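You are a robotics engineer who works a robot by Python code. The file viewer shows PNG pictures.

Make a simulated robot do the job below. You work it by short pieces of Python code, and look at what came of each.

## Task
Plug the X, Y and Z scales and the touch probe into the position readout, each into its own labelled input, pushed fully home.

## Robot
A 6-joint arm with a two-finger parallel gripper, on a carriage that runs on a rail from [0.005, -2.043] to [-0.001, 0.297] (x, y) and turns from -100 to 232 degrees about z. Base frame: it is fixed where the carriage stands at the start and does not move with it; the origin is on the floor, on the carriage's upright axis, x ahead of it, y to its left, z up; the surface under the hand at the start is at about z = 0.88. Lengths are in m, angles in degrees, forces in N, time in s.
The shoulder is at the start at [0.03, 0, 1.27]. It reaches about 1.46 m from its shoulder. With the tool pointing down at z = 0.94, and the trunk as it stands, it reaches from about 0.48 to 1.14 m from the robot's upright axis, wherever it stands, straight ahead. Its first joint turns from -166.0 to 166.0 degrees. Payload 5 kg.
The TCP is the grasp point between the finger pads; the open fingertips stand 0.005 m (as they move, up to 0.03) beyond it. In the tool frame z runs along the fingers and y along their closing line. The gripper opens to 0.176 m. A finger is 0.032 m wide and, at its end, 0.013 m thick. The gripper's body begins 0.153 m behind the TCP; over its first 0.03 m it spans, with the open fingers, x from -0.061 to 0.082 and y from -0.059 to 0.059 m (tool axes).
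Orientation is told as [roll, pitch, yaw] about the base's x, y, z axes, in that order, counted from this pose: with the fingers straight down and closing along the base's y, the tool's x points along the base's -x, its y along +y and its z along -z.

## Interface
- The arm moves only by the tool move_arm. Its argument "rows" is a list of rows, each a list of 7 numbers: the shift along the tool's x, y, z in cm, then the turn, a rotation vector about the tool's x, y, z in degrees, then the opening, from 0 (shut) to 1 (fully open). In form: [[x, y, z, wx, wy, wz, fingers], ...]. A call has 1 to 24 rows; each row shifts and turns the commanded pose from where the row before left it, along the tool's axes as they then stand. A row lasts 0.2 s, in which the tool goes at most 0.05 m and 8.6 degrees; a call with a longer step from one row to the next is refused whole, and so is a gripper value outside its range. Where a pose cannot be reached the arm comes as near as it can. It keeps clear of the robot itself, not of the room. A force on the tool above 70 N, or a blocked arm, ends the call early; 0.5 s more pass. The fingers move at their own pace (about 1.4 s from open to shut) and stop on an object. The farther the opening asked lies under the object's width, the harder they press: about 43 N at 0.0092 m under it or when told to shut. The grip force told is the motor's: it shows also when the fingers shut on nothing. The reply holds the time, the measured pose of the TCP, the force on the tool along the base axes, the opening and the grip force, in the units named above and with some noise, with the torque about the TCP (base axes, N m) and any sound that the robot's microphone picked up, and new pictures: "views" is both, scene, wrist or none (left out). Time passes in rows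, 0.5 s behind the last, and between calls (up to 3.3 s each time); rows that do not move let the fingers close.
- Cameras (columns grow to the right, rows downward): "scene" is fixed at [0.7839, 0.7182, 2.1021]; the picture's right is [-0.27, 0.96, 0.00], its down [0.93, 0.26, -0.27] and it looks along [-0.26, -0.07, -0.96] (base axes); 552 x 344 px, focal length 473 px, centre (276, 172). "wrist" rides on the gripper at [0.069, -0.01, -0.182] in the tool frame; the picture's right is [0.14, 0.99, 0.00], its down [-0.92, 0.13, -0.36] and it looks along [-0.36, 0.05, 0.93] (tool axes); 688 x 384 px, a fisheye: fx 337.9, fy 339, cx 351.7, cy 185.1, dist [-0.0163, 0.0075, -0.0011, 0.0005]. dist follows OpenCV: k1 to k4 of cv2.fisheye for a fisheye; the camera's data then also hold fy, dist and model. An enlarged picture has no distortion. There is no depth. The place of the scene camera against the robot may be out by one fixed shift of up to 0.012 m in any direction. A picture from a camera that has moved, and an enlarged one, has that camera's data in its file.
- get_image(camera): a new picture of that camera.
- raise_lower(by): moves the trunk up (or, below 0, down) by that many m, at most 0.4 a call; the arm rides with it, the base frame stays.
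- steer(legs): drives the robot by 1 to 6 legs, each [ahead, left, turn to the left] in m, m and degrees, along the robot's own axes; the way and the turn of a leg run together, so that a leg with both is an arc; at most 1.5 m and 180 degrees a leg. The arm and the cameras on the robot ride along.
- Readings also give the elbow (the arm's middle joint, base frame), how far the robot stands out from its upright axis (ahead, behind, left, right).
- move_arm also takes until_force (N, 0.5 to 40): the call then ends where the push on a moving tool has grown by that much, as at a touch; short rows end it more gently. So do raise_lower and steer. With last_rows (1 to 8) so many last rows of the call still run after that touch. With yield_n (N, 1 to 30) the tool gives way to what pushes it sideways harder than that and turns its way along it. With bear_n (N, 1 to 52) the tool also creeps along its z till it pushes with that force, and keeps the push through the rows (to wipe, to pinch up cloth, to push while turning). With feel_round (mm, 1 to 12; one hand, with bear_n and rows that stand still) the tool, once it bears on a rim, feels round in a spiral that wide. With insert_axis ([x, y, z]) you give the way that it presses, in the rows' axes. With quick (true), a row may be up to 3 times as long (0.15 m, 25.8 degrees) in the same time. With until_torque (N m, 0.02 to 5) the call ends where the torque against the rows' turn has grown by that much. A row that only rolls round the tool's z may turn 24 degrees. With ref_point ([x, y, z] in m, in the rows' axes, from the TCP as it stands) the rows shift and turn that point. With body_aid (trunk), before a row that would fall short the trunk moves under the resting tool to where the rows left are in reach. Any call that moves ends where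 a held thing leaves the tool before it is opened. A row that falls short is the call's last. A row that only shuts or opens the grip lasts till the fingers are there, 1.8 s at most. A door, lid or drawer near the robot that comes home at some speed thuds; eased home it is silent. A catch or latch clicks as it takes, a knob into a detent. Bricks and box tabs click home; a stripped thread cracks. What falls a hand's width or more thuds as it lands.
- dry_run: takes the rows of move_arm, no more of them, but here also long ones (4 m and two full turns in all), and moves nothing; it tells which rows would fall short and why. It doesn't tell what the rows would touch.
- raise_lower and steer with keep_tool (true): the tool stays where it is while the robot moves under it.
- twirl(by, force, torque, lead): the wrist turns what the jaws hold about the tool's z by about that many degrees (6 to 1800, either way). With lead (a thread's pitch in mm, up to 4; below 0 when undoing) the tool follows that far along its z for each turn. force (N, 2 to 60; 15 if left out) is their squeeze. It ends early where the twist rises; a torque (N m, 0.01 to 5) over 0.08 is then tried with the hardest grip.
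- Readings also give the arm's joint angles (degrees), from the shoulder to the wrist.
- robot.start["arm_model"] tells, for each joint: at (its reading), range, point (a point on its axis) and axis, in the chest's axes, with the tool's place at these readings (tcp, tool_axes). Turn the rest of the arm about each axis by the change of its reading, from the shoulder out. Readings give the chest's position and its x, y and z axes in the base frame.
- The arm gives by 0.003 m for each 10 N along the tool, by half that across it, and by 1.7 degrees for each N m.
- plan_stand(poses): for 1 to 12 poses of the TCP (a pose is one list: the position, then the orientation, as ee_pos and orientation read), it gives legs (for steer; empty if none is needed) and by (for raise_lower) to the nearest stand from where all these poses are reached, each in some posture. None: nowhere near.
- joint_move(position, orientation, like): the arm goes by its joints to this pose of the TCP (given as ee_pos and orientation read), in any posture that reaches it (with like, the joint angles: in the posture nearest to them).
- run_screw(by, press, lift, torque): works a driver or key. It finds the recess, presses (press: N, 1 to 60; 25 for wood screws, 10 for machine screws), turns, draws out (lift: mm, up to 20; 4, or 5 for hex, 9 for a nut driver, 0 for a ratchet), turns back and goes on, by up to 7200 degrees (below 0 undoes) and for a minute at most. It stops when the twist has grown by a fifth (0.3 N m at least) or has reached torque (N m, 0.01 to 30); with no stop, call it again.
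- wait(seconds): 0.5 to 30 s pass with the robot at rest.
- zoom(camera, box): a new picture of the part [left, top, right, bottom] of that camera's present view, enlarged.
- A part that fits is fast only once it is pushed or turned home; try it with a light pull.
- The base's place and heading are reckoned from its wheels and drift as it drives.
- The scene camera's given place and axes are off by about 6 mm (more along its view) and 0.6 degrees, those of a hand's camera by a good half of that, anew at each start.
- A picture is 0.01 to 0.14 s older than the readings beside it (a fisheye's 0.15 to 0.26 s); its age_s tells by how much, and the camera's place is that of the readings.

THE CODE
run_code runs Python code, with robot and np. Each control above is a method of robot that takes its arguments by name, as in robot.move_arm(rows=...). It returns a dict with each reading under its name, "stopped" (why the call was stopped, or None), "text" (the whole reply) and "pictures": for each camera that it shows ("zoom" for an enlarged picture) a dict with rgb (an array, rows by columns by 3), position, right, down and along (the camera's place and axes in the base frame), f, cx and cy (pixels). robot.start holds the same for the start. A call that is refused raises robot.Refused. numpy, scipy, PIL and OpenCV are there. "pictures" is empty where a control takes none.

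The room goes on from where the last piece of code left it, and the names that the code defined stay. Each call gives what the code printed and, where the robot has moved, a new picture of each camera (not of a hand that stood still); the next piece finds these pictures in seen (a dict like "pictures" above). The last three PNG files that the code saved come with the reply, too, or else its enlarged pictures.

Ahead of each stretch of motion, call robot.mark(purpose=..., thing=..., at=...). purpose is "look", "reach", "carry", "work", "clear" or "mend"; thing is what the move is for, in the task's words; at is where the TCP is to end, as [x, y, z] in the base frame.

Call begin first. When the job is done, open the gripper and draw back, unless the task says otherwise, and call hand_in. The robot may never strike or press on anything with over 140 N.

Request:
begin()

```text
The code runs in /workdir/runs/start0.
time: 0.0
ee_pos: [0.4697, 0.5935, 1.2691]
orientation: [0.0, 0.0, 0.0]
ft_force: [-0.6, -0.7, -0.4]
moment: [0.01, -0.03, 0.02]
gripper_width: 0.176
grasp_force: 0.0
joint angles: [-53.5, 26.1, 0.0, 98.7, 0.0, 55.1, 53.5]
elbow: [0.2249, 0.2642, 1.8351]
trunk travel left (down, up): [-0.237, 0.113]
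robot x, y, heading: [0.0022, 0.0014, -0.3]
stands out: [0.537, 0.247, 0.714, 2.273]
chest position: [0.0003, 0.0008, 1.27]
chest axes: [[1.0, 0.0, 0.0], [0.0, 1.0, 0.0], [0.0, 0.0, 1.0]]
at 0 s; pictures: scene, wrist
```

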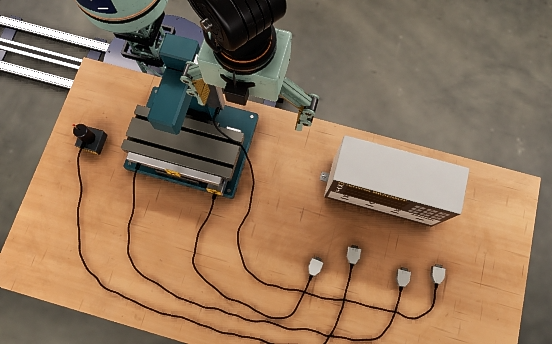

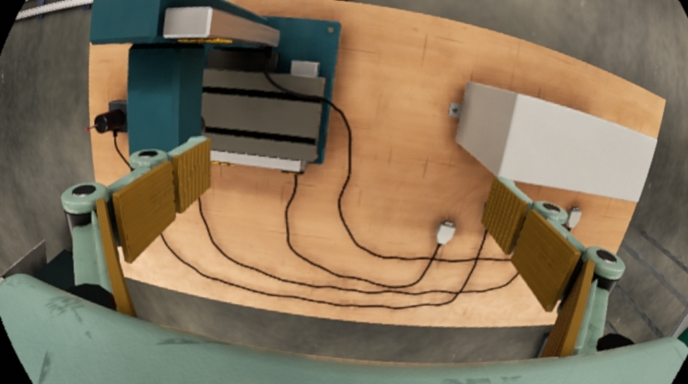

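```python
print({k:(v if k!='pictures' else None) for k,v in robot.start.items()})
for k,v in robot.start['pictures'].items():
    print(k,{a:b for a,b in v.items() if a!='rgb'})
from PIL import Image
def zz(cam,box,name):
    r=robot.zoom(camera=cam,box=box)
    p=r['pictures']['zoom']
    Image.fromarray(p['rgb']).save(name)
    print(p['rgb'].shape,{a:b for a,b in p.items() if a!='rgb'})
    return p
z1=zz('scene',[310,120,480,240],'z1.png')
z2=zz('scene',[290,225,470,344],'z2.png')
z3=zz('scene',[60,60,280,220],'z3.png')
```

```text
{'stopped': None, 'text': 'time: 0.0\nee_pos: [0.4697, 0.5935, 1.2691]\norientation: [0.0, 0.0, 0.0]\nft_force: [-0.6, -0.7, -0.4]\nmoment: [0.01, -0.03, 0.02]\ngripper_width: 0.176\ngrasp_force: 0.0\njoint angles: [-53.5, 26.1, 0.0, 98.7, 0.0, 55.1, 53.5]\nelbow: [0.2249, 0.2642, 1.8351]\ntrunk travel left (down, up): [-0.237, 0.113]\nrobot x, y, heading: [0.0022, 0.0014, -0.3]\nstands out: [0.537, 0.247, 0.714, 2.273]\nchest position: [0.0003, 0.0008, 1.27]\nchest axes: [[1.0, 0.0, 0.0], [0.0, 1.0, 0.0], [0.0, 0.0, 1.0]]', 'time': 0.0, 'ee_pos': [0.4697, 0.5935, 1.2691], 'orientation': [0.0, 0.0, 0.0], 'ft_force': [-0.6, -0.7, -0.4], 'moment': [0.01, -0.03, 0.02], 'gripper_width': 0.176, 'grasp_force': 0.0, 'joint angles': [-53.5, 26.1, 0.0, 98.7, 0.0, 55.1, 53.5], 'elbow': [0.2249, 0.2642, 1.8351], 'trunk travel left (down, up)': [-0.237, 0.113], 'robot x, y, heading': [0.0022, 0.0014, -0.3], 'stands out': [0.537, 0.247, 0.714, 2.273], 'chest position': [0.0003, 0.0008, 1.27], 'chest axes': [[1.0, 0.0, 0.0], [0.0, 1.0, 0.0], [0.0, 0.0, 1.0]], 'pictures': None, 'arm_model': {'at': [-53.52, 26.13, 0.0, 98.74, 0.0, 55.12, 53.51], 'range': [[-164.0, 164.0], [-84.0, 118.0], [0.0, 0.0], [2.0, 147.0], [-164.0, 164.0], [-115.0, 115.0], [-172.0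, 172.0]], 'point': [[0.03, 0.0, -0.178], [0.03, 0.0, 0.0], [0.081, 0.069, 0.175], [0.2242, 0.2626, 0.5634], [0.3129, 0.3825, 0.5142], [0.4689, 0.5936, 0.3313], [0.4689, 0.5936, 0.2613]], 'axis': [[0.0, 0.0, -1.0], [-0.804, 0.5946, 0.0], [0.0, 0.0, 0.0], [-0.804, 0.5946, 0.0], [0.4878, 0.6597, -0.5717], [-0.804, 0.5946, 0.0], [0.0002, 0.0002, -1.0]], 'slides': [False, False, False, False, False, False, False], 'tcp': [0.469, 0.5936, -0.0017], 'tool_axes': [[-1.0, -0.0001, -0.0002], [-0.0001, 1.0, 0.0002], [0.0002, 0.0002, -1.0]]}}
scene {'position': array([0.7839, 0.7182, 2.1021]), 'right': array([-0.2747,  0.9615,  0.    ]), 'down': array([ 0.9264,  0.2647, -0.2678]), 'along': array([-0.2575, -0.0736, -0.9635]), 'f': 472.6, 'cx': 276.0, 'cy': 172.0, 'age_s': 0.031}
wrist {'position': array([0.3992, 0.5843, 1.4507]), 'right': array([-1.379e-01,  9.905e-01, -5.000e-04]), 'down': array([0.9231, 0.1287, 0.3623]), 'along': array([ 0.3589,  0.0494, -0.9321]), 'f': 337.9, 'cx': 351.7, 'cy': 185.1, 'fy': 339.0, 'dist': array([-0.0163,  0.0075, -0.0011,  0.0005]), 'model': 'fisheye', 'age_s': 0.207}
(344, 552, 3) {'position': array([0.7839, 0.7182, 2.1021]), 'right': array([-0.2747,  0.9615,  0.    ]), 'down': array([ 0.9264,  0.2647, -0.2678]), 'along': array([-0.2575, -0.0736, -0.9635]), 'f': 1354.7, 'cx': -65.1, 'cy': 149.1, 'age_s': 0.031}
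(344, 552, 3) {'position': array([0.7839, 0.7182, 2.1021]), 'right': array([-0.2747,  0.9615,  0.    ]), 'down': array([ 0.9264,  0.2647, -0.2678]), 'along': array([-0.2575, -0.0736, -0.9635]), 'f': 1366.1, 'cx': -24.6, 'cy': -153.2, 'age_s': 0.031}
(344, 552, 3) {'position': array([0.7839, 0.7182, 2.1021]), 'right': array([-0.2747,  0.9615,  0.    ]), 'down': array([ 0.9264,  0.2647, -0.2678]), 'along': array([-0.2575, -0.0736, -0.9635]), 'f': 1016.0, 'cx': 503.9, 'cy': 240.8, 'age_s': 0.031}
at 0 s; pictures: z1.png, z2.png, z3.png
```

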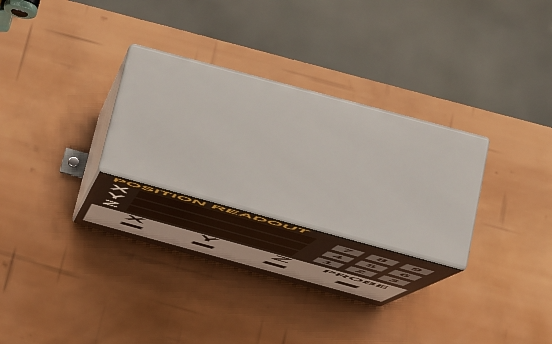

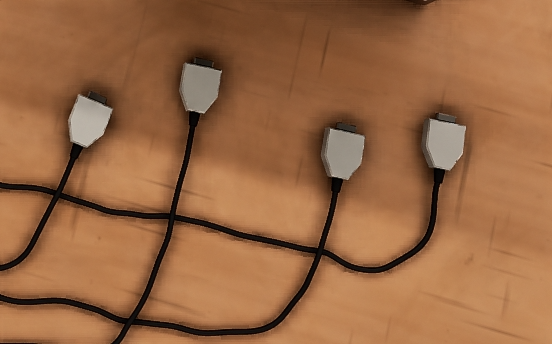

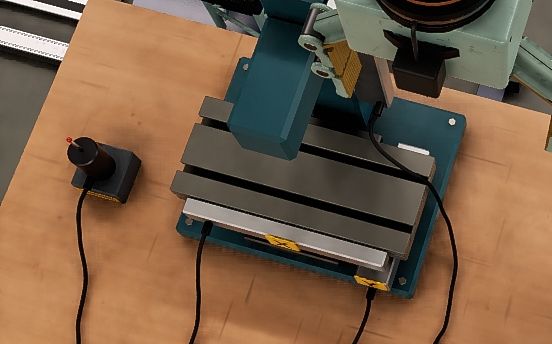

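```python
import cv2
def zq(cam,box):
    return robot.zoom(camera=cam,box=box)['pictures']['zoom']
def mosaic(ps,name,cols=2,s=1.0):
    ims=[p['rgb'] if isinstance(p,dict) else p for p in ps]
    h=max(i.shape[0] for i in ims); w=max(i.shape[1] for i in ims)
    rows=(len(ims)+cols-1)//cols
    M=np.zeros((rows*h,cols*w,3),np.uint8)
    for k,i in enumerate(ims):
        M[(k//cols)*h:(k//cols)*h+i.shape[0],(k%cols)*w:(k%cols)*w+i.shape[1]]=i
    if s!=1: M=cv2.resize(M,None,fx=s,fy=s,interpolation=cv2.INTER_CUBIC)
    Image.fromarray(M).save(name)
def bx(cx,cy,w,asp=344/552): return [cx-w/2,cy-w*asp/2,cx+w/2,cy+w*asp/2]
pl=[zq('scene',bx(*c,60)) for c in [(316,267),(354,255),(404,277),(438,274)]]
mosaic(pl,'a.png',s=1.3)
ll=[zq('scene',bx(*c,80)) for c in [(165,172),(210,185),(215,110),(90,142)]]
mosaic(ll,'b.png',s=1.3)
so=[zq('scene',bx(*c,60)) for c in [(345,192),(385,205),(415,212),(450,200)]]
mosaic(so,'c.png',s=1.3)
```

```text
at 0 s; pictures: a.png, b.png, c.png
```

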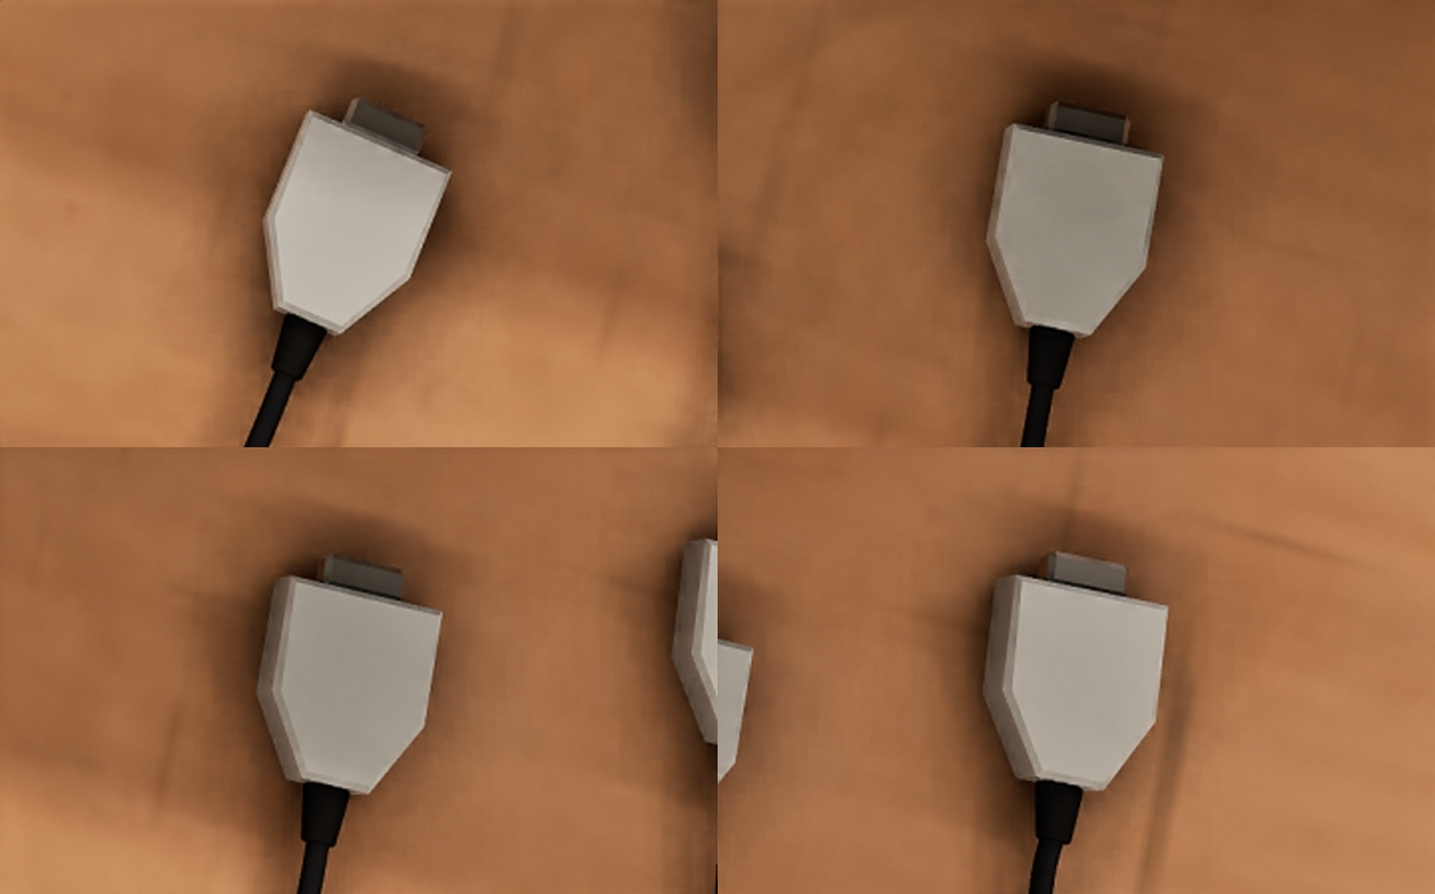

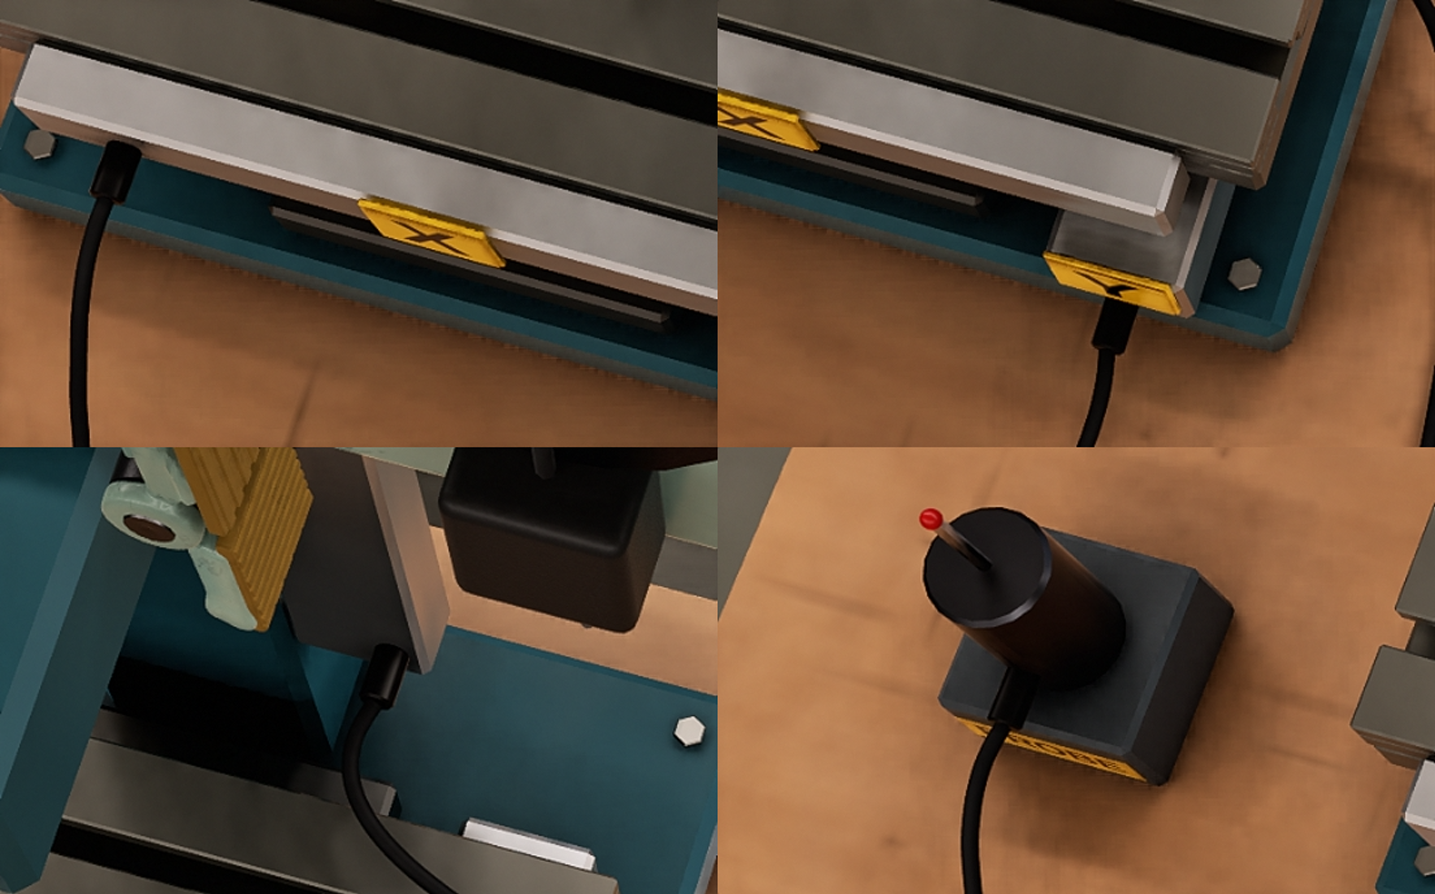

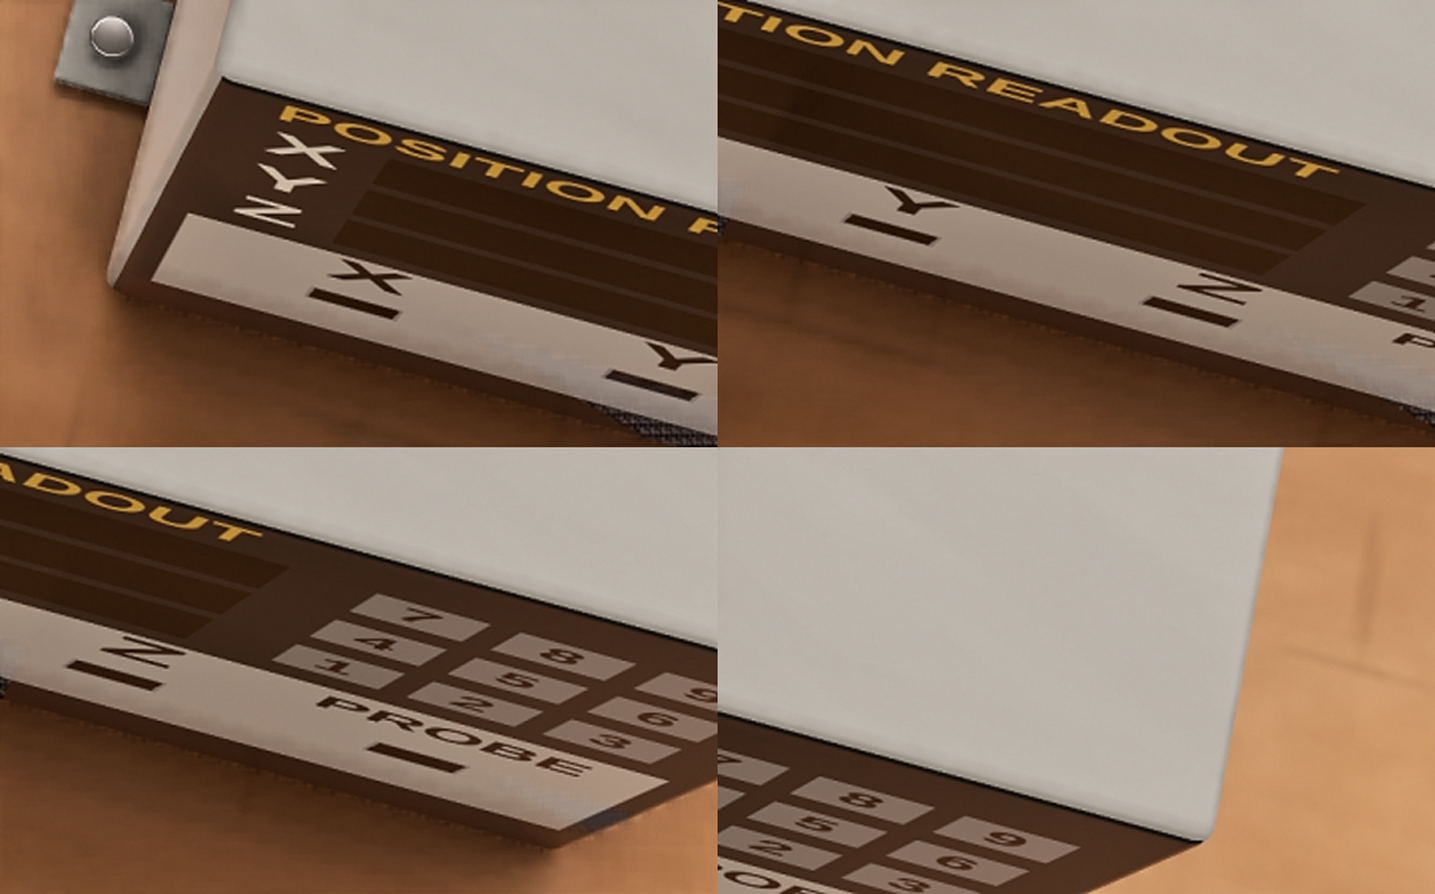

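```python
ll=[zq('scene',bx(*c,110)) for c in [(170,300),(260,308),(340,308),(400,308)]]
mosaic(ll,'a.png',s=1.3)
def bw(cx,cy,w): return bx(cx,cy,w,384/688)
ll=[zq('wrist',bw(*c)) for c in [(390,275,200),(470,260,160),(240,250,200),(230,50,140)]]
mosaic(ll,'b.png',s=1.1)
```

```text
at 0 s; pictures: a.png, b.png
```

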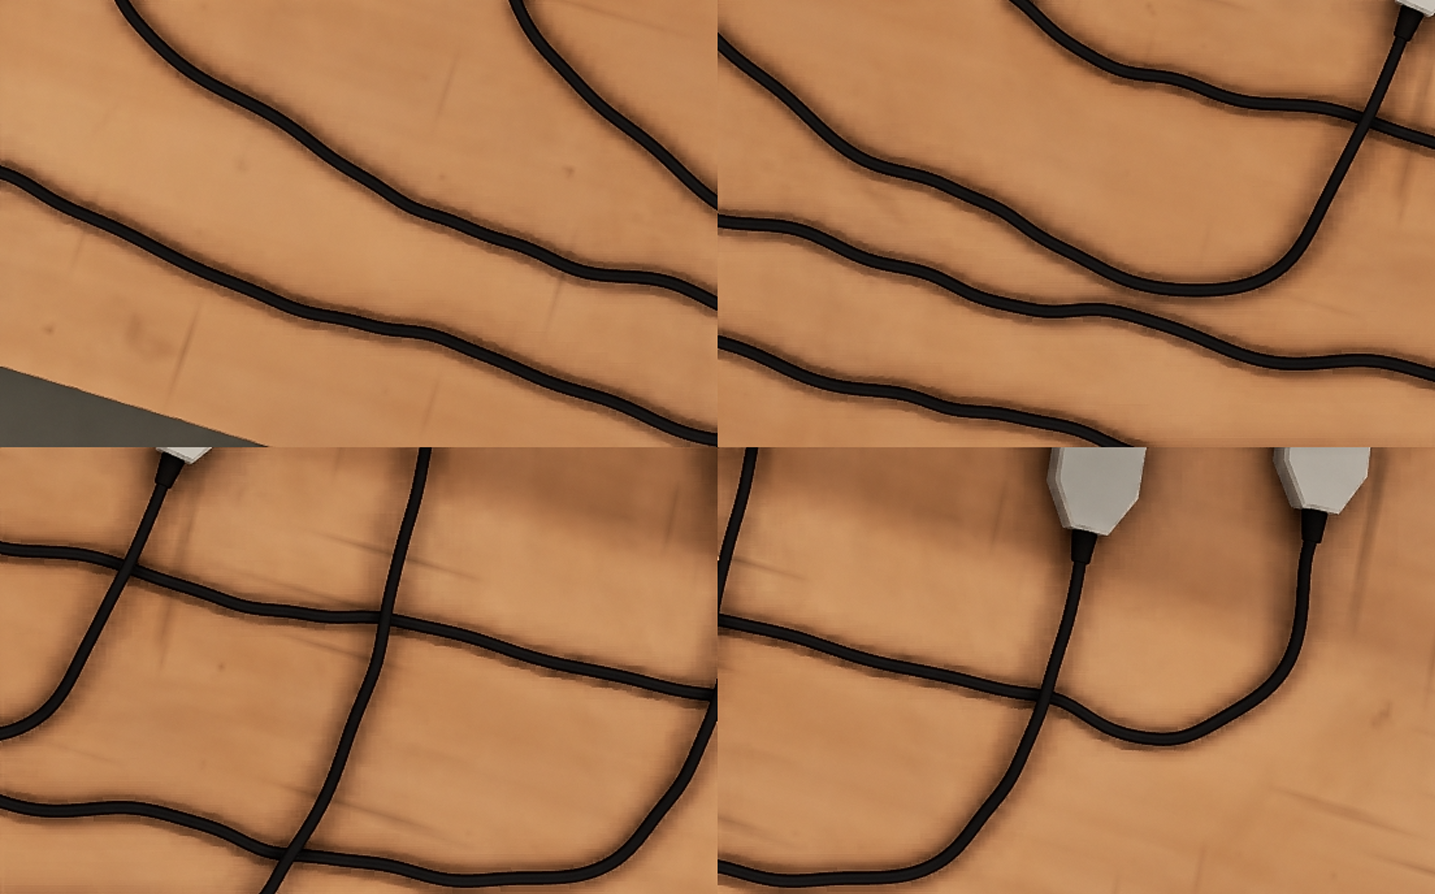

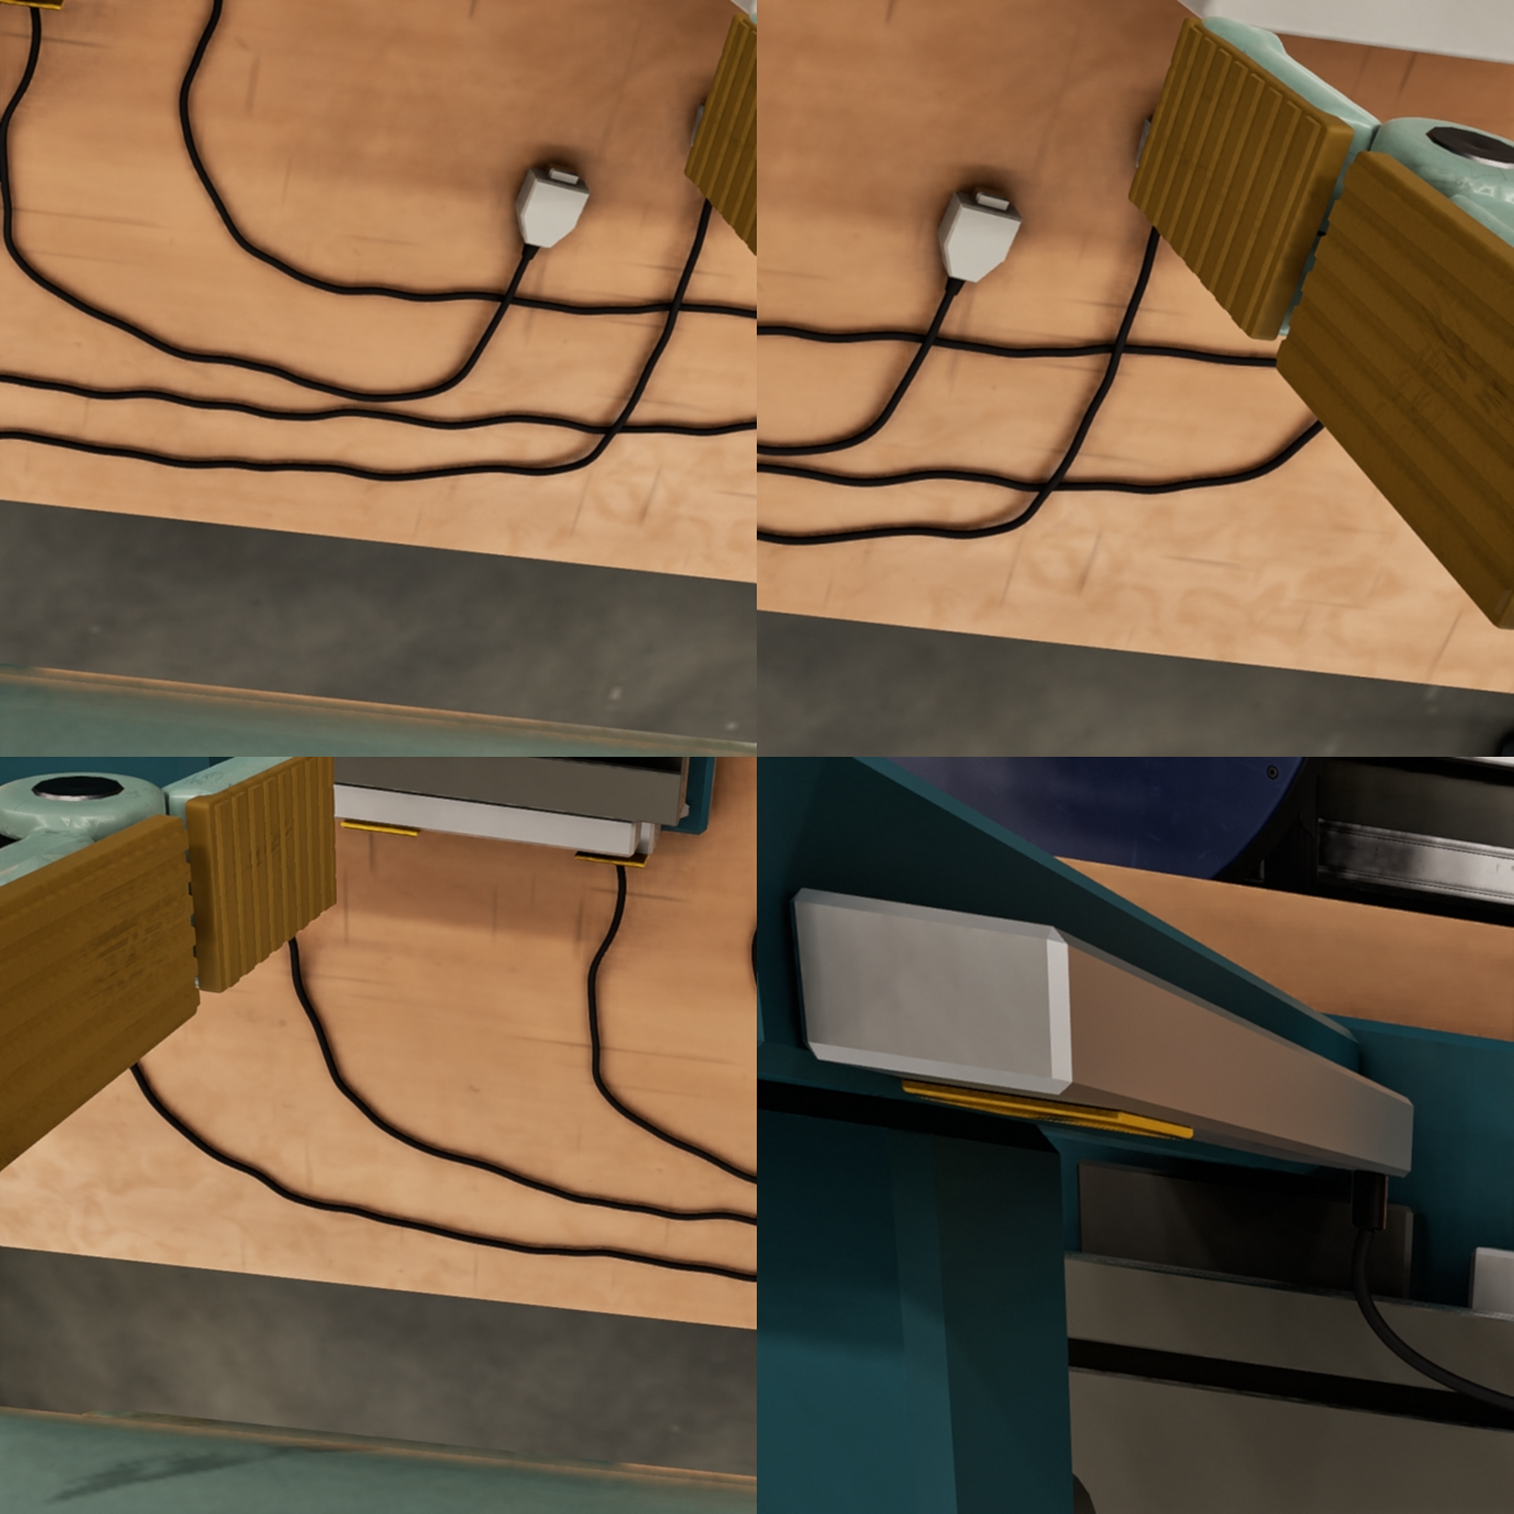

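```python
np.set_printoptions(precision=4,suppress=True)
def ray(p,u,v):
    x=(u-p['cx'])/p['f']; y=(v-p['cy'])/p.get('fy',p['f'])
    if p.get('model')=='fisheye':
        K=np.array([[p['f'],0,p['cx']],[0,p['fy'],p['cy']],[0,0,1]])
        x,y=cv2.fisheye.undistortPoints(np.array([[[u,v]]],float),K,np.array(p['dist'],float))[0,0]
    d=x*np.array(p['right'])+y*np.array(p['down'])+np.array(p['along'])
    return np.array(p['position']),d/np.linalg.norm(d)
def onz(p,u,v,z):
    o,d=ray(p,u,v); return o+d*(z-o[2])/d[2]
def onplane(p,u,v,P,n):
    o,d=ray(p,u,v); return o+d*np.dot(P-o,n)/np.dot(d,n)
def proj(p,P):
    P=np.atleast_2d(P)-p['position']
    c=np.linalg.solve(np.array([p['right'],p['down'],p['along']]).T,P.T).T
    if p.get('model')=='fisheye':
        r=np.hypot(c[:,0],c[:,1]); th=np.arctan2(r,c[:,2]); k=p['dist']
        td=th*(1+k[0]*th**2+k[1]*th**4+k[2]*th**6+k[3]*th**8)
        return np.c_[p['cx']+p['f']*td*c[:,0]/r,p['cy']+p['fy']*td*c[:,1]/r]
    return np.c_[p['cx']+p['f']*c[:,0]/c[:,2],p['cy']+p.get('fy',p['f'])*c[:,1]/c[:,2]]
def tri(rs):
    A=np.zeros((3,3));b=np.zeros(3)
    for o,d in rs:
        M=np.eye(3)-np.outer(d,d);A+=M;b+=M@o
    P=np.linalg.solve(A,b)
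    return P,[float(np.linalg.norm((np.eye(3)-np.outer(d,d))@(P-o))) for o,d in rs]
def mp(ps,u,v,s,cols=2):
    h,w=ps[0]['rgb'].shape[:2]; u/=s; v/=s
    k=int(v//h)*cols+int(u//w); return ps[k],u%w,v%h
print({a:b for a,b in ll[0].items() if a!='rgb'},ll[0]['rgb'].shape)
# plug 1 top corners: scene vs wrist
for a,b in [((311,112),(532,178)),((449,174),(587,194)),((277,303),(521,240)),((338,331),(545,248))]:
    print(tri([ray(*mp(pl,*a,1.3)),ray(*mp(ll,*b,1.1))]))
for pts in [[(311,110),(451,173),(411,277),(339,334),(275,306),(265,218),(357,98),(424,127)],
            [(1012,124),(1163,157),(1146,267),(1088,336),(1022,322),(994,232),(1056,103),(1130,119)],
            [(290,575),(442,612),(425,724),(369,792),(300,779),(273,690),(331,555),(403,572)],
            [(1015,575),(1168,607),(1156,720),(1104,789),(1035,777),(1004,690),(1055,552),(1126,567)]]:
    Q=np.array([onz(*mp(pl,*q,1.3),0.896) for q in pts]); print(Q, np.linalg.norm(Q[0]-Q[1]), np.linalg.norm((Q[0]+Q[1]-Q[3]-Q[4])/2),np.linalg.norm(Q[6]-Q[7]))
w2=[zq('wrist',bw(*c)) for c in [(490,125,110),(620,160,110)]]
mosaic(w2,'a.png',s=1.1)
s2=[zq('scene',bx(*c,92)) for c in [(345,160),(440,185)]]
mosaic(s2,'b.png',s=1.3)
```

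```text
{'position': array([0.3992, 0.5843, 1.4507]), 'right': array([-0.1379,  0.9905, -0.0005]), 'down': array([0.9231, 0.1287, 0.3623]), 'along': array([ 0.3589,  0.0494, -0.9321]), 'f': 1032.8, 'cx': 204.3, 'cy': 37.7, 'age_s': 0.207} (688, 688, 3)
(array([0.6543, 0.7763, 0.9297]), [0.0033686298650314754, 0.003368629865031214])
(array([0.6587, 0.8064, 0.9311]), [0.0032073787857261242, 0.00320737878572626])
(array([0.6929, 0.78  , 0.9265]), [0.003776608326546971, 0.0037766083265469807])
(array([0.695 , 0.7932, 0.9282]), [0.003710489248158929, 0.0037104892481587986])
[[0.6518 0.7749 0.896 ]
 [0.6564 0.8065 0.896 ]
 [0.6795 0.8038 0.896 ]
 [0.6949 0.7923 0.896 ]
 [0.693  0.778  0.896 ]
 [0.6761 0.7713 0.896 ]
 [0.6467 0.7836 0.896 ]
 [0.6487 0.7987 0.896 ]] 0.03197853873896566 0.04025046845670866 0.015234126164653573
[[0.6    0.8573 0.896 ]
 [0.598  0.8896 0.896 ]
 [0.6214 0.8915 0.896 ]
 [0.6387 0.883  0.896 ]
 [0.6397 0.869  0.896 ]
 [0.6231 0.8589 0.896 ]
 [0.5932 0.8652 0.896 ]
 [0.5921 0.8811 0.896 ]] 0.03246090706093465 0.04028739896785655 0.01592388936888912
[[0.62   0.9899 0.896 ]
 [0.6187 1.0221 0.896 ]
 [0.6421 1.0233 0.896 ]
 [0.6588 1.0149 0.896 ]
 [0.6602 1.0006 0.896 ]
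 [0.644  0.9914 0.896 ]
 [0.6136 0.9973 0.896 ]
 [0.6129 1.0126 0.896 ]] 0.03218427300456889 0.040204414882861306 0.015249548983039343
[[0.5888 1.072  0.896 ]
 [0.5865 1.104  0.896 ]
 [0.6101 1.1059 0.896 ]
 [0.6269 1.098  0.896 ]
 [0.6284 1.0838 0.896 ]
 [0.6128 1.0742 0.896 ]
 [0.5819 1.0791 0.896 ]
 [0.5808 1.0941 0.896 ]] 0.032167785377771305 0.04008114727938741 0.014953724902233019
at 0 s; pictures: a.png, b.png
```

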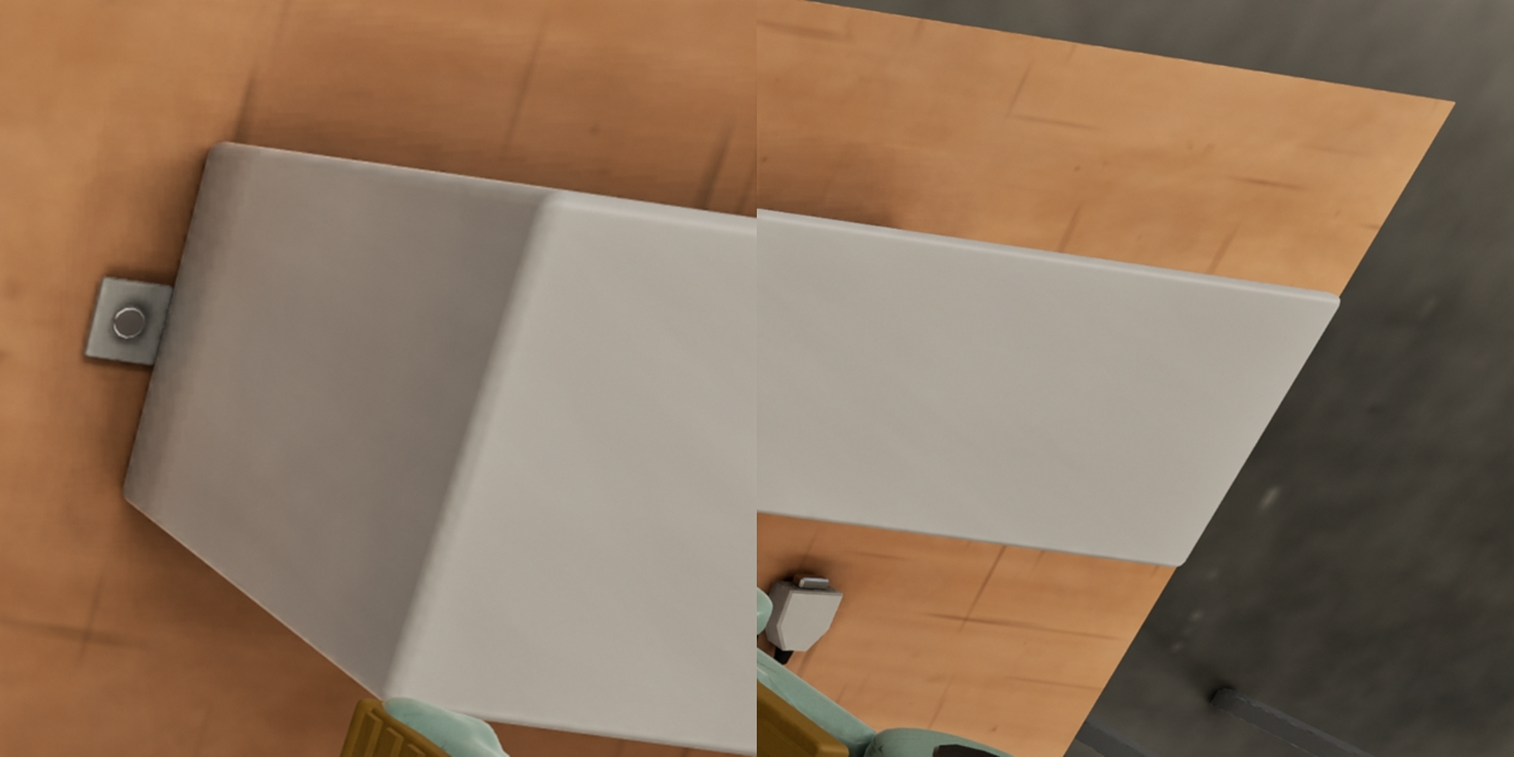

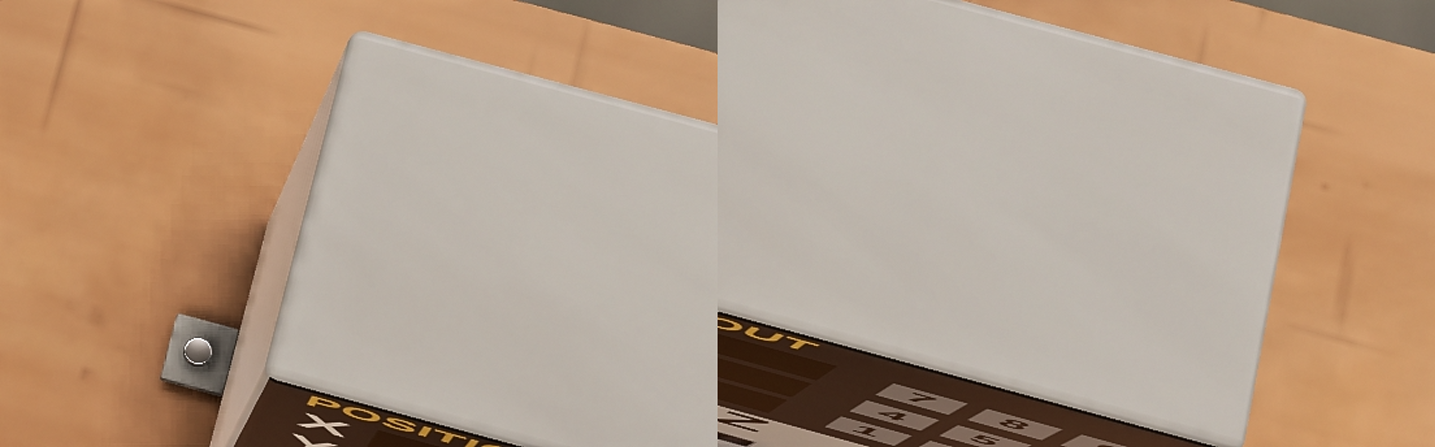

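```python
print('screw',tri([ray(*mp(s2,198,351,1.3)),ray(*mp(w2,129,323,1.1))]))
print('top back left',tri([ray(*mp(s2,356,32,1.3)),ray(*mp(w2,552,191,1.1))]))
print('top back right',tri([ray(*mp(s2,1305,92,1.3)),ray(*mp(w2,1340,296,1.1))]))
print('top front right',tri([ray(*mp(so,1209,840,1.3)),ray(*mp(w2,1183,566,1.1))]))
print('top front left',tri([ray(*mp(so,223,77,1.3)),ray(*mp(w2,388,700,1.1))]))
print('bot front left',tri([ray(*mp(so,111,289,1.3)),ray(*mp(w2,124,497,1.1))]))
A=onz(*mp(so,111,289,1.3),0.88);B=onz(*mp(so,555,849,1.3),0.88)
print(A,B,np.linalg.norm(A-B), onz(*mp(w2,124,497,1.1),0.88))
t=(B-A)/np.linalg.norm(B-A); n=np.array([t[1],-t[0],0]); print(n,np.degrees(np.arctan2(n[1],n[0])))
for nm,q in [('TL',(223,77)),('TR',(1209,840)),('X',(354,304)),('Y',(652,385)),('Y',(892,229)),('Z',(1191,311)),('P',(415,758)),('Xc',(316,288)),('Xc',(401,311)),('Xc',(393,321)),('Xc',(307,298))]:
    print(nm,onplane(*mp(so,*q,1.3),A,n))
print(onz(*mp(ll,532,178,1.1),0.896),onz(*mp(ll,587,194,1.1),0.896))
print(onz(*mp(w2,797,590,1.1),0.896),onz(*mp(w2,842,594,1.1),0.896))
S0=robot.start['pictures']['scene']
for q in [(84,58),(541,177),(0,287),(518,344)]: print(onz(S0,*q,0.88))
```

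```text
screw (array([0.4507, 0.7522, 0.9444]), [0.001767036771591566, 0.0017670367715916183])
top back left (array([0.399 , 0.7651, 1.1163]), [0.0012753319822585735, 0.0012753319822585026])
top back right (array([0.3955, 1.0467, 1.1008]), [0.004772776773814114, 0.004772776773814178])
top front right (array([0.4992, 1.0483, 1.1001]), [0.0022047800809039285, 0.002204780080904017])
top front left (array([0.4994, 0.7685, 1.1069]), [0.0012348906873249992, 0.0012348906873248932])
bot front left (array([0.5006, 0.7667, 0.9327]), [0.0024283878776059148, 0.002428387877606255])
[0.4894 0.7668 0.88  ] [0.4887 1.0541 0.88  ] 0.28725589861169565 [0.5095 0.7875 0.88  ]
[1.     0.0024 0.    ] 0.1386865963373456
TL [0.4894 0.7695 1.0688]
TR [0.4887 1.0595 1.0703]
X [0.4893 0.8155 0.9253]
Y [0.4892 0.8804 0.9259]
Y [0.4892 0.8804 0.9266]
Z [0.489  0.945  0.9265]
P [0.4889 1.0096 0.9255]
Xc [0.4893 0.8066 0.93  ]
Xc [0.4893 0.8251 0.9303]
Xc [0.4893 0.8249 0.92  ]
Xc [0.4893 0.806  0.9195]
[0.6692 0.792  0.896 ] [0.6747 0.8244 0.896 ]
[0.6064 1.0956 0.896 ] [0.6052 1.1233 0.896 ]
[0.2817 0.0003 0.88  ]
[0.2758 1.3105 0.88  ]
[0.9364 0.0402 0.88  ]
[0.7136 1.3115 0.88  ]
at 0 s; pictures: none, as the robot has not moved
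```

```python
from scipy.spatial.transform import Rotation as Ro, Slerp
R0=np.diag([-1.,1,-1])
def o2R(o): return Ro.from_euler('xyz',o,degrees=True).as_matrix()@R0
def R2o(R): return Ro.from_matrix(R@R0).as_euler('xyz',degrees=True)
def Rz(a): return Ro.from_euler('z',a,degrees=True).as_matrix()
def Rg(yaw,t=12):
    t=np.radians(t); return Rz(yaw)@np.array([[np.cos(t),0,-np.sin(t)],[0,-1,0],[-np.sin(t),0,-np.cos(t)]]).T
print(R2o(Rg(0)))
poses=[[0.69,0.80,0.91,*R2o(Rg(-8))],[0.635,0.885,0.91,*R2o(Rg(3))],[0.655,1.02,0.91,*R2o(Rg(3))],[0.625,1.11,0.91,*R2o(Rg(4))],[0.625,1.11,1.02,*R2o(Rg(4))],[0.53,0.82,0.95,*R2o(Rg(0))],[0.53,1.03,0.95,*R2o(Rg(0))]]
poses=[[float(x) for x in p] for p in poses]
print(robot.plan_stand(poses=poses))
```

```text
[  0. -12. 180.]
{'stopped': None, 'text': 'legs: [[-0.0007, 0.2934, 0.0]]\nby: 0.0', 'legs': [[-0.0007, 0.2934, 0.0]], 'by': 0.0, 'pictures': {}}
at 0 s; pictures: scene, wrist
```

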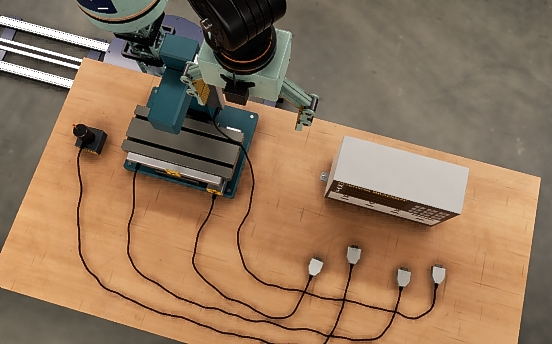

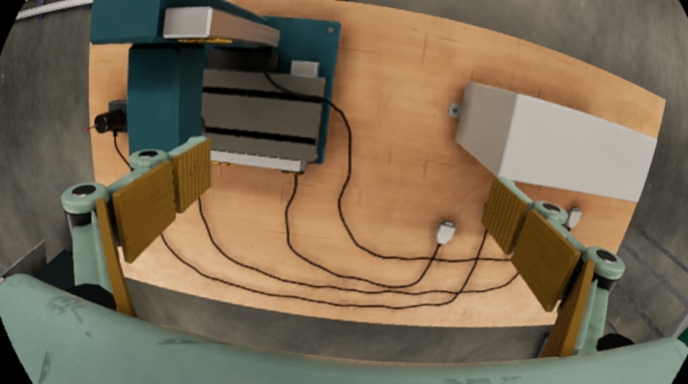

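```python
robot.mark(purpose='reach',thing='touch probe plug',at=[0.47,0.885,1.27])
r=robot.steer(legs=[[-0.0007,0.29,0.0]])
print(r['text'])
last=r
```

```text
time: 2.3
ee_pos: [0.4654, 0.8839, 1.2678]
orientation: [0.1, 0.0, 0.2]
ft_force: [-0.2, 0.1, 0.3]
moment: [-0.04, -0.01, 0.06]
gripper_width: 0.176
grasp_force: 0.1
joint angles: [-53.5, 26.1, 0.0, 98.7, 0.0, 55.1, 53.5]
elbow: [0.2216, 0.5519, 1.8303]
trunk travel left (down, up): [-0.237, 0.113]
robot x, y, heading: [-0.0005, 0.2884, 0.4]
stands out: [0.537, 0.247, 0.714, 2.561]
chest position: [-0.0014, 0.2881, 1.2698]
chest axes: [[1.0, 0.0047, 0.0], [-0.0047, 1.0, -0.0001], [0.0, 0.0001, 1.0]]
at 2 s; pictures: scene, wrist
```

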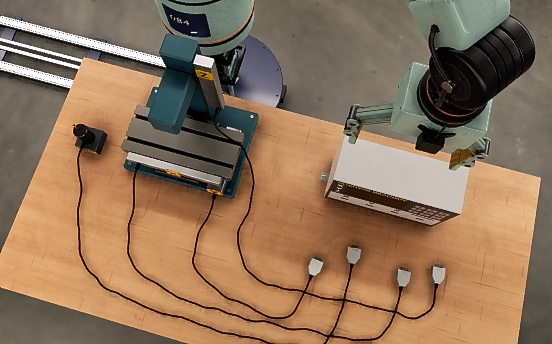

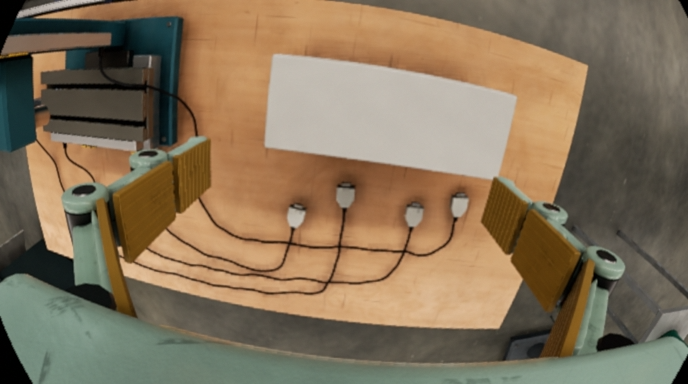

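```python
def wz(cx,cy,w):
    return zq('wrist',[cx-w/2,cy-w/2,cx+w/2,cy+w/2])
VA=[wz(*c,56) for c in [(297,215),(346,197),(414,215),(459,205)]]
for p in VA: print({a:b for a,b in p.items() if a!='rgb'})
mosaic(VA,'a.png',s=1.0)
g=robot.get_image(camera='wrist'); print(g['text']); FA=g['pictures']['wrist']; print({a:b for a,b in FA.items() if a!='rgb'})
rA=last
```

```text
{'position': array([0.397 , 0.8746, 1.4503]), 'right': array([-0.1445,  0.9895,  0.0006]), 'down': array([0.9221, 0.1344, 0.3628]), 'along': array([ 0.3589,  0.053 , -0.9319]), 'f': 2566.5, 'cx': 769.3, 'cy': 109.9, 'age_s': 0.237}
{'position': array([0.397 , 0.8746, 1.4503]), 'right': array([-0.1445,  0.9895,  0.0006]), 'down': array([0.9221, 0.1344, 0.3628]), 'along': array([ 0.3589,  0.053 , -0.9319]), 'f': 2566.5, 'cx': 387.4, 'cy': 252.7, 'age_s': 0.237}
{'position': array([0.397 , 0.8746, 1.4503]), 'right': array([-0.1445,  0.9895,  0.0006]), 'down': array([0.9221, 0.1344, 0.3628]), 'along': array([ 0.3589,  0.053 , -0.9319]), 'f': 2566.5, 'cx': -142.3, 'cy': 109.4, 'age_s': 0.237}
{'position': array([0.397 , 0.8746, 1.4503]), 'right': array([-0.1445,  0.9895,  0.0006]), 'down': array([0.9221, 0.1344, 0.3628]), 'along': array([ 0.3589,  0.053 , -0.9319]), 'f': 2566.5, 'cx': -512.1, 'cy': 182.8, 'age_s': 0.237}
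taken
{'position': array([0.397 , 0.8746, 1.4503]), 'right': array([-0.1445,  0.9895,  0.0006]), 'down': array([0.9221, 0.1344, 0.3628]), 'along': array([ 0.3589,  0.053 , -0.9319]), 'f': 337.9, 'cx': 351.7, 'cy': 185.1, 'fy': 339.0, 'dist': array([-0.0163,  0.0075, -0.0011,  0.0005]), 'model': 'fisheye', 'age_s': 0.237}
at 2 s; pictures: a.png
```

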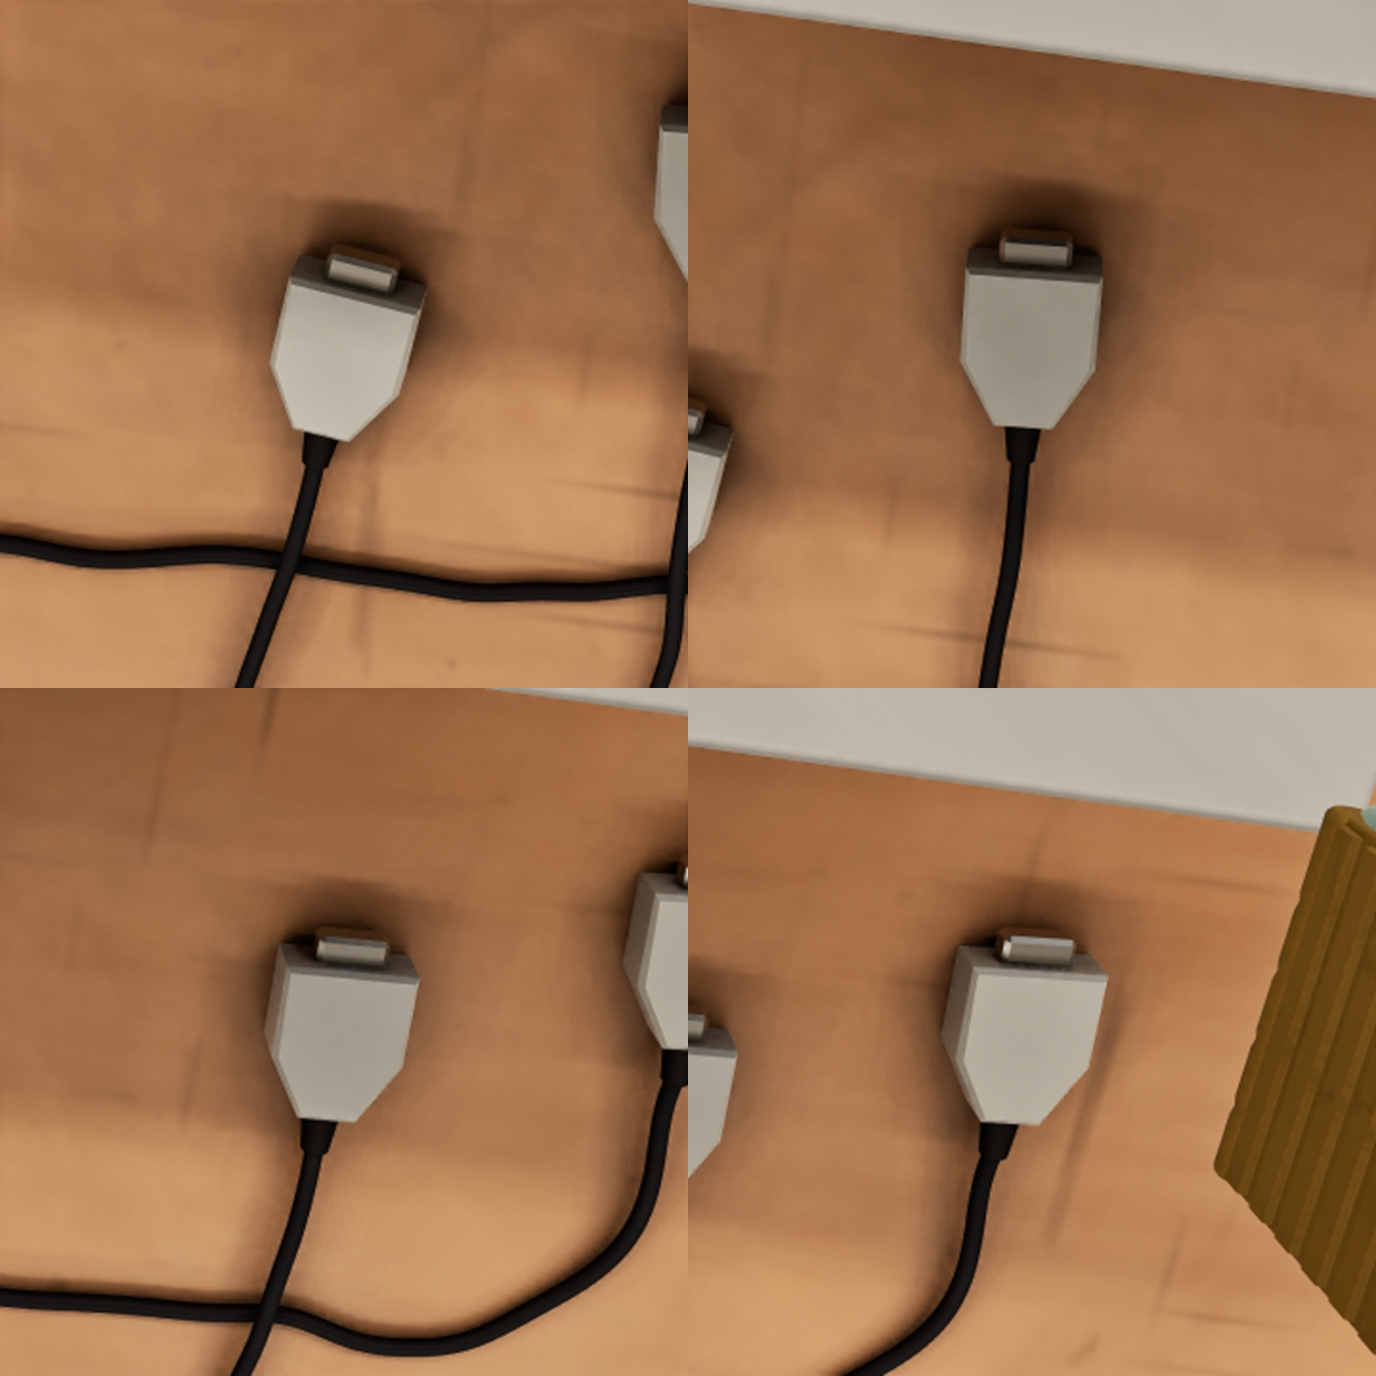

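```python
ptsA=[[(290,284),(422,315),(398,394),(349,442),(293,428),(271,363)],
      [(966,275),(1103,282),(1095,369),(1053,429),(994,425),(961,360)],
      [(289,971),(419,979),(403,1067),(356,1122),(299,1118),(277,1058)],
      [(976,971),(1107,977),(1088,1069),(1039,1125),(983,1121),(959,1062)]]
for pts in ptsA:
    Q=np.array([onz(*mp(VA,*q,1.0),0.896) for q in pts]); ax=(Q[3]+Q[4]-Q[0]-Q[1])/2
    print((Q[0]+Q[1])/2, np.linalg.norm(Q[0]-Q[1]), np.linalg.norm(ax), np.degrees(np.arctan2(ax[1],ax[0])))
def cur(r=None):
    r=r or last
    return np.array(r['ee_pos']),o2R(r['orientation'])
def torows(P0,Rs0,poses,gs):
    rows=[];P,R=P0,Rs0
    for (Pn,Rn),g in zip(poses,gs):
        rows.append([*(R.T@(Pn-P)*100),*Ro.from_matrix(R.T@Rn).as_rotvec(degrees=True),g]); P,R=Pn,Rn
    return [[float(x) for x in r] for r in rows]
def ease(n,k=3):
    w=np.array([min(1,(i+1)/(k+1),(n-i)/(k+1)) for i in range(n)]); return np.cumsum(w)/w.sum()
def bez(C,s):
    C=[np.array(c,float) for c in C]
    while len(C)>1: C=[a*(1-s)+b*s for a,b in zip(C[:-1],C[1:])]
    return C[0]
P0=np.array([0.4665,0.8843,1.268]);Rs0=o2R([0,0,0.35])
ss=ease(24,2)
poses=[(bez([P0,[0.68,0.885,1.27],[0.665,0.887,1.05]],s),o2R([0,-12*s,0.35+182.5*s])) for s in ss]
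rows=torows(P0,Rs0,poses,[max(0.32,1-1.2*s) for s in ss])
print(np.abs(np.linalg.norm(np.array(rows)[:,3:6],axis=1)).max())
print(robot.dry_run(rows=rows)['text'])
```

```text
[0.6727 0.8156 0.896 ] 0.032074505915084525 0.03801559459782096 -8.028639444292043
[0.6182 0.8976 0.896 ] 0.031913277461618914 0.03818794451563483 4.034088414792999
[0.6383 1.0297 0.896 ] 0.031189324302301476 0.03914770547615351 2.8357967354080915
[0.6069 1.1116 0.896 ] 0.031083654667878848 0.0392340999466129 4.5559513187328236
8.313336687067164
every row is in reach
at 2 s; pictures: scene, wrist
```

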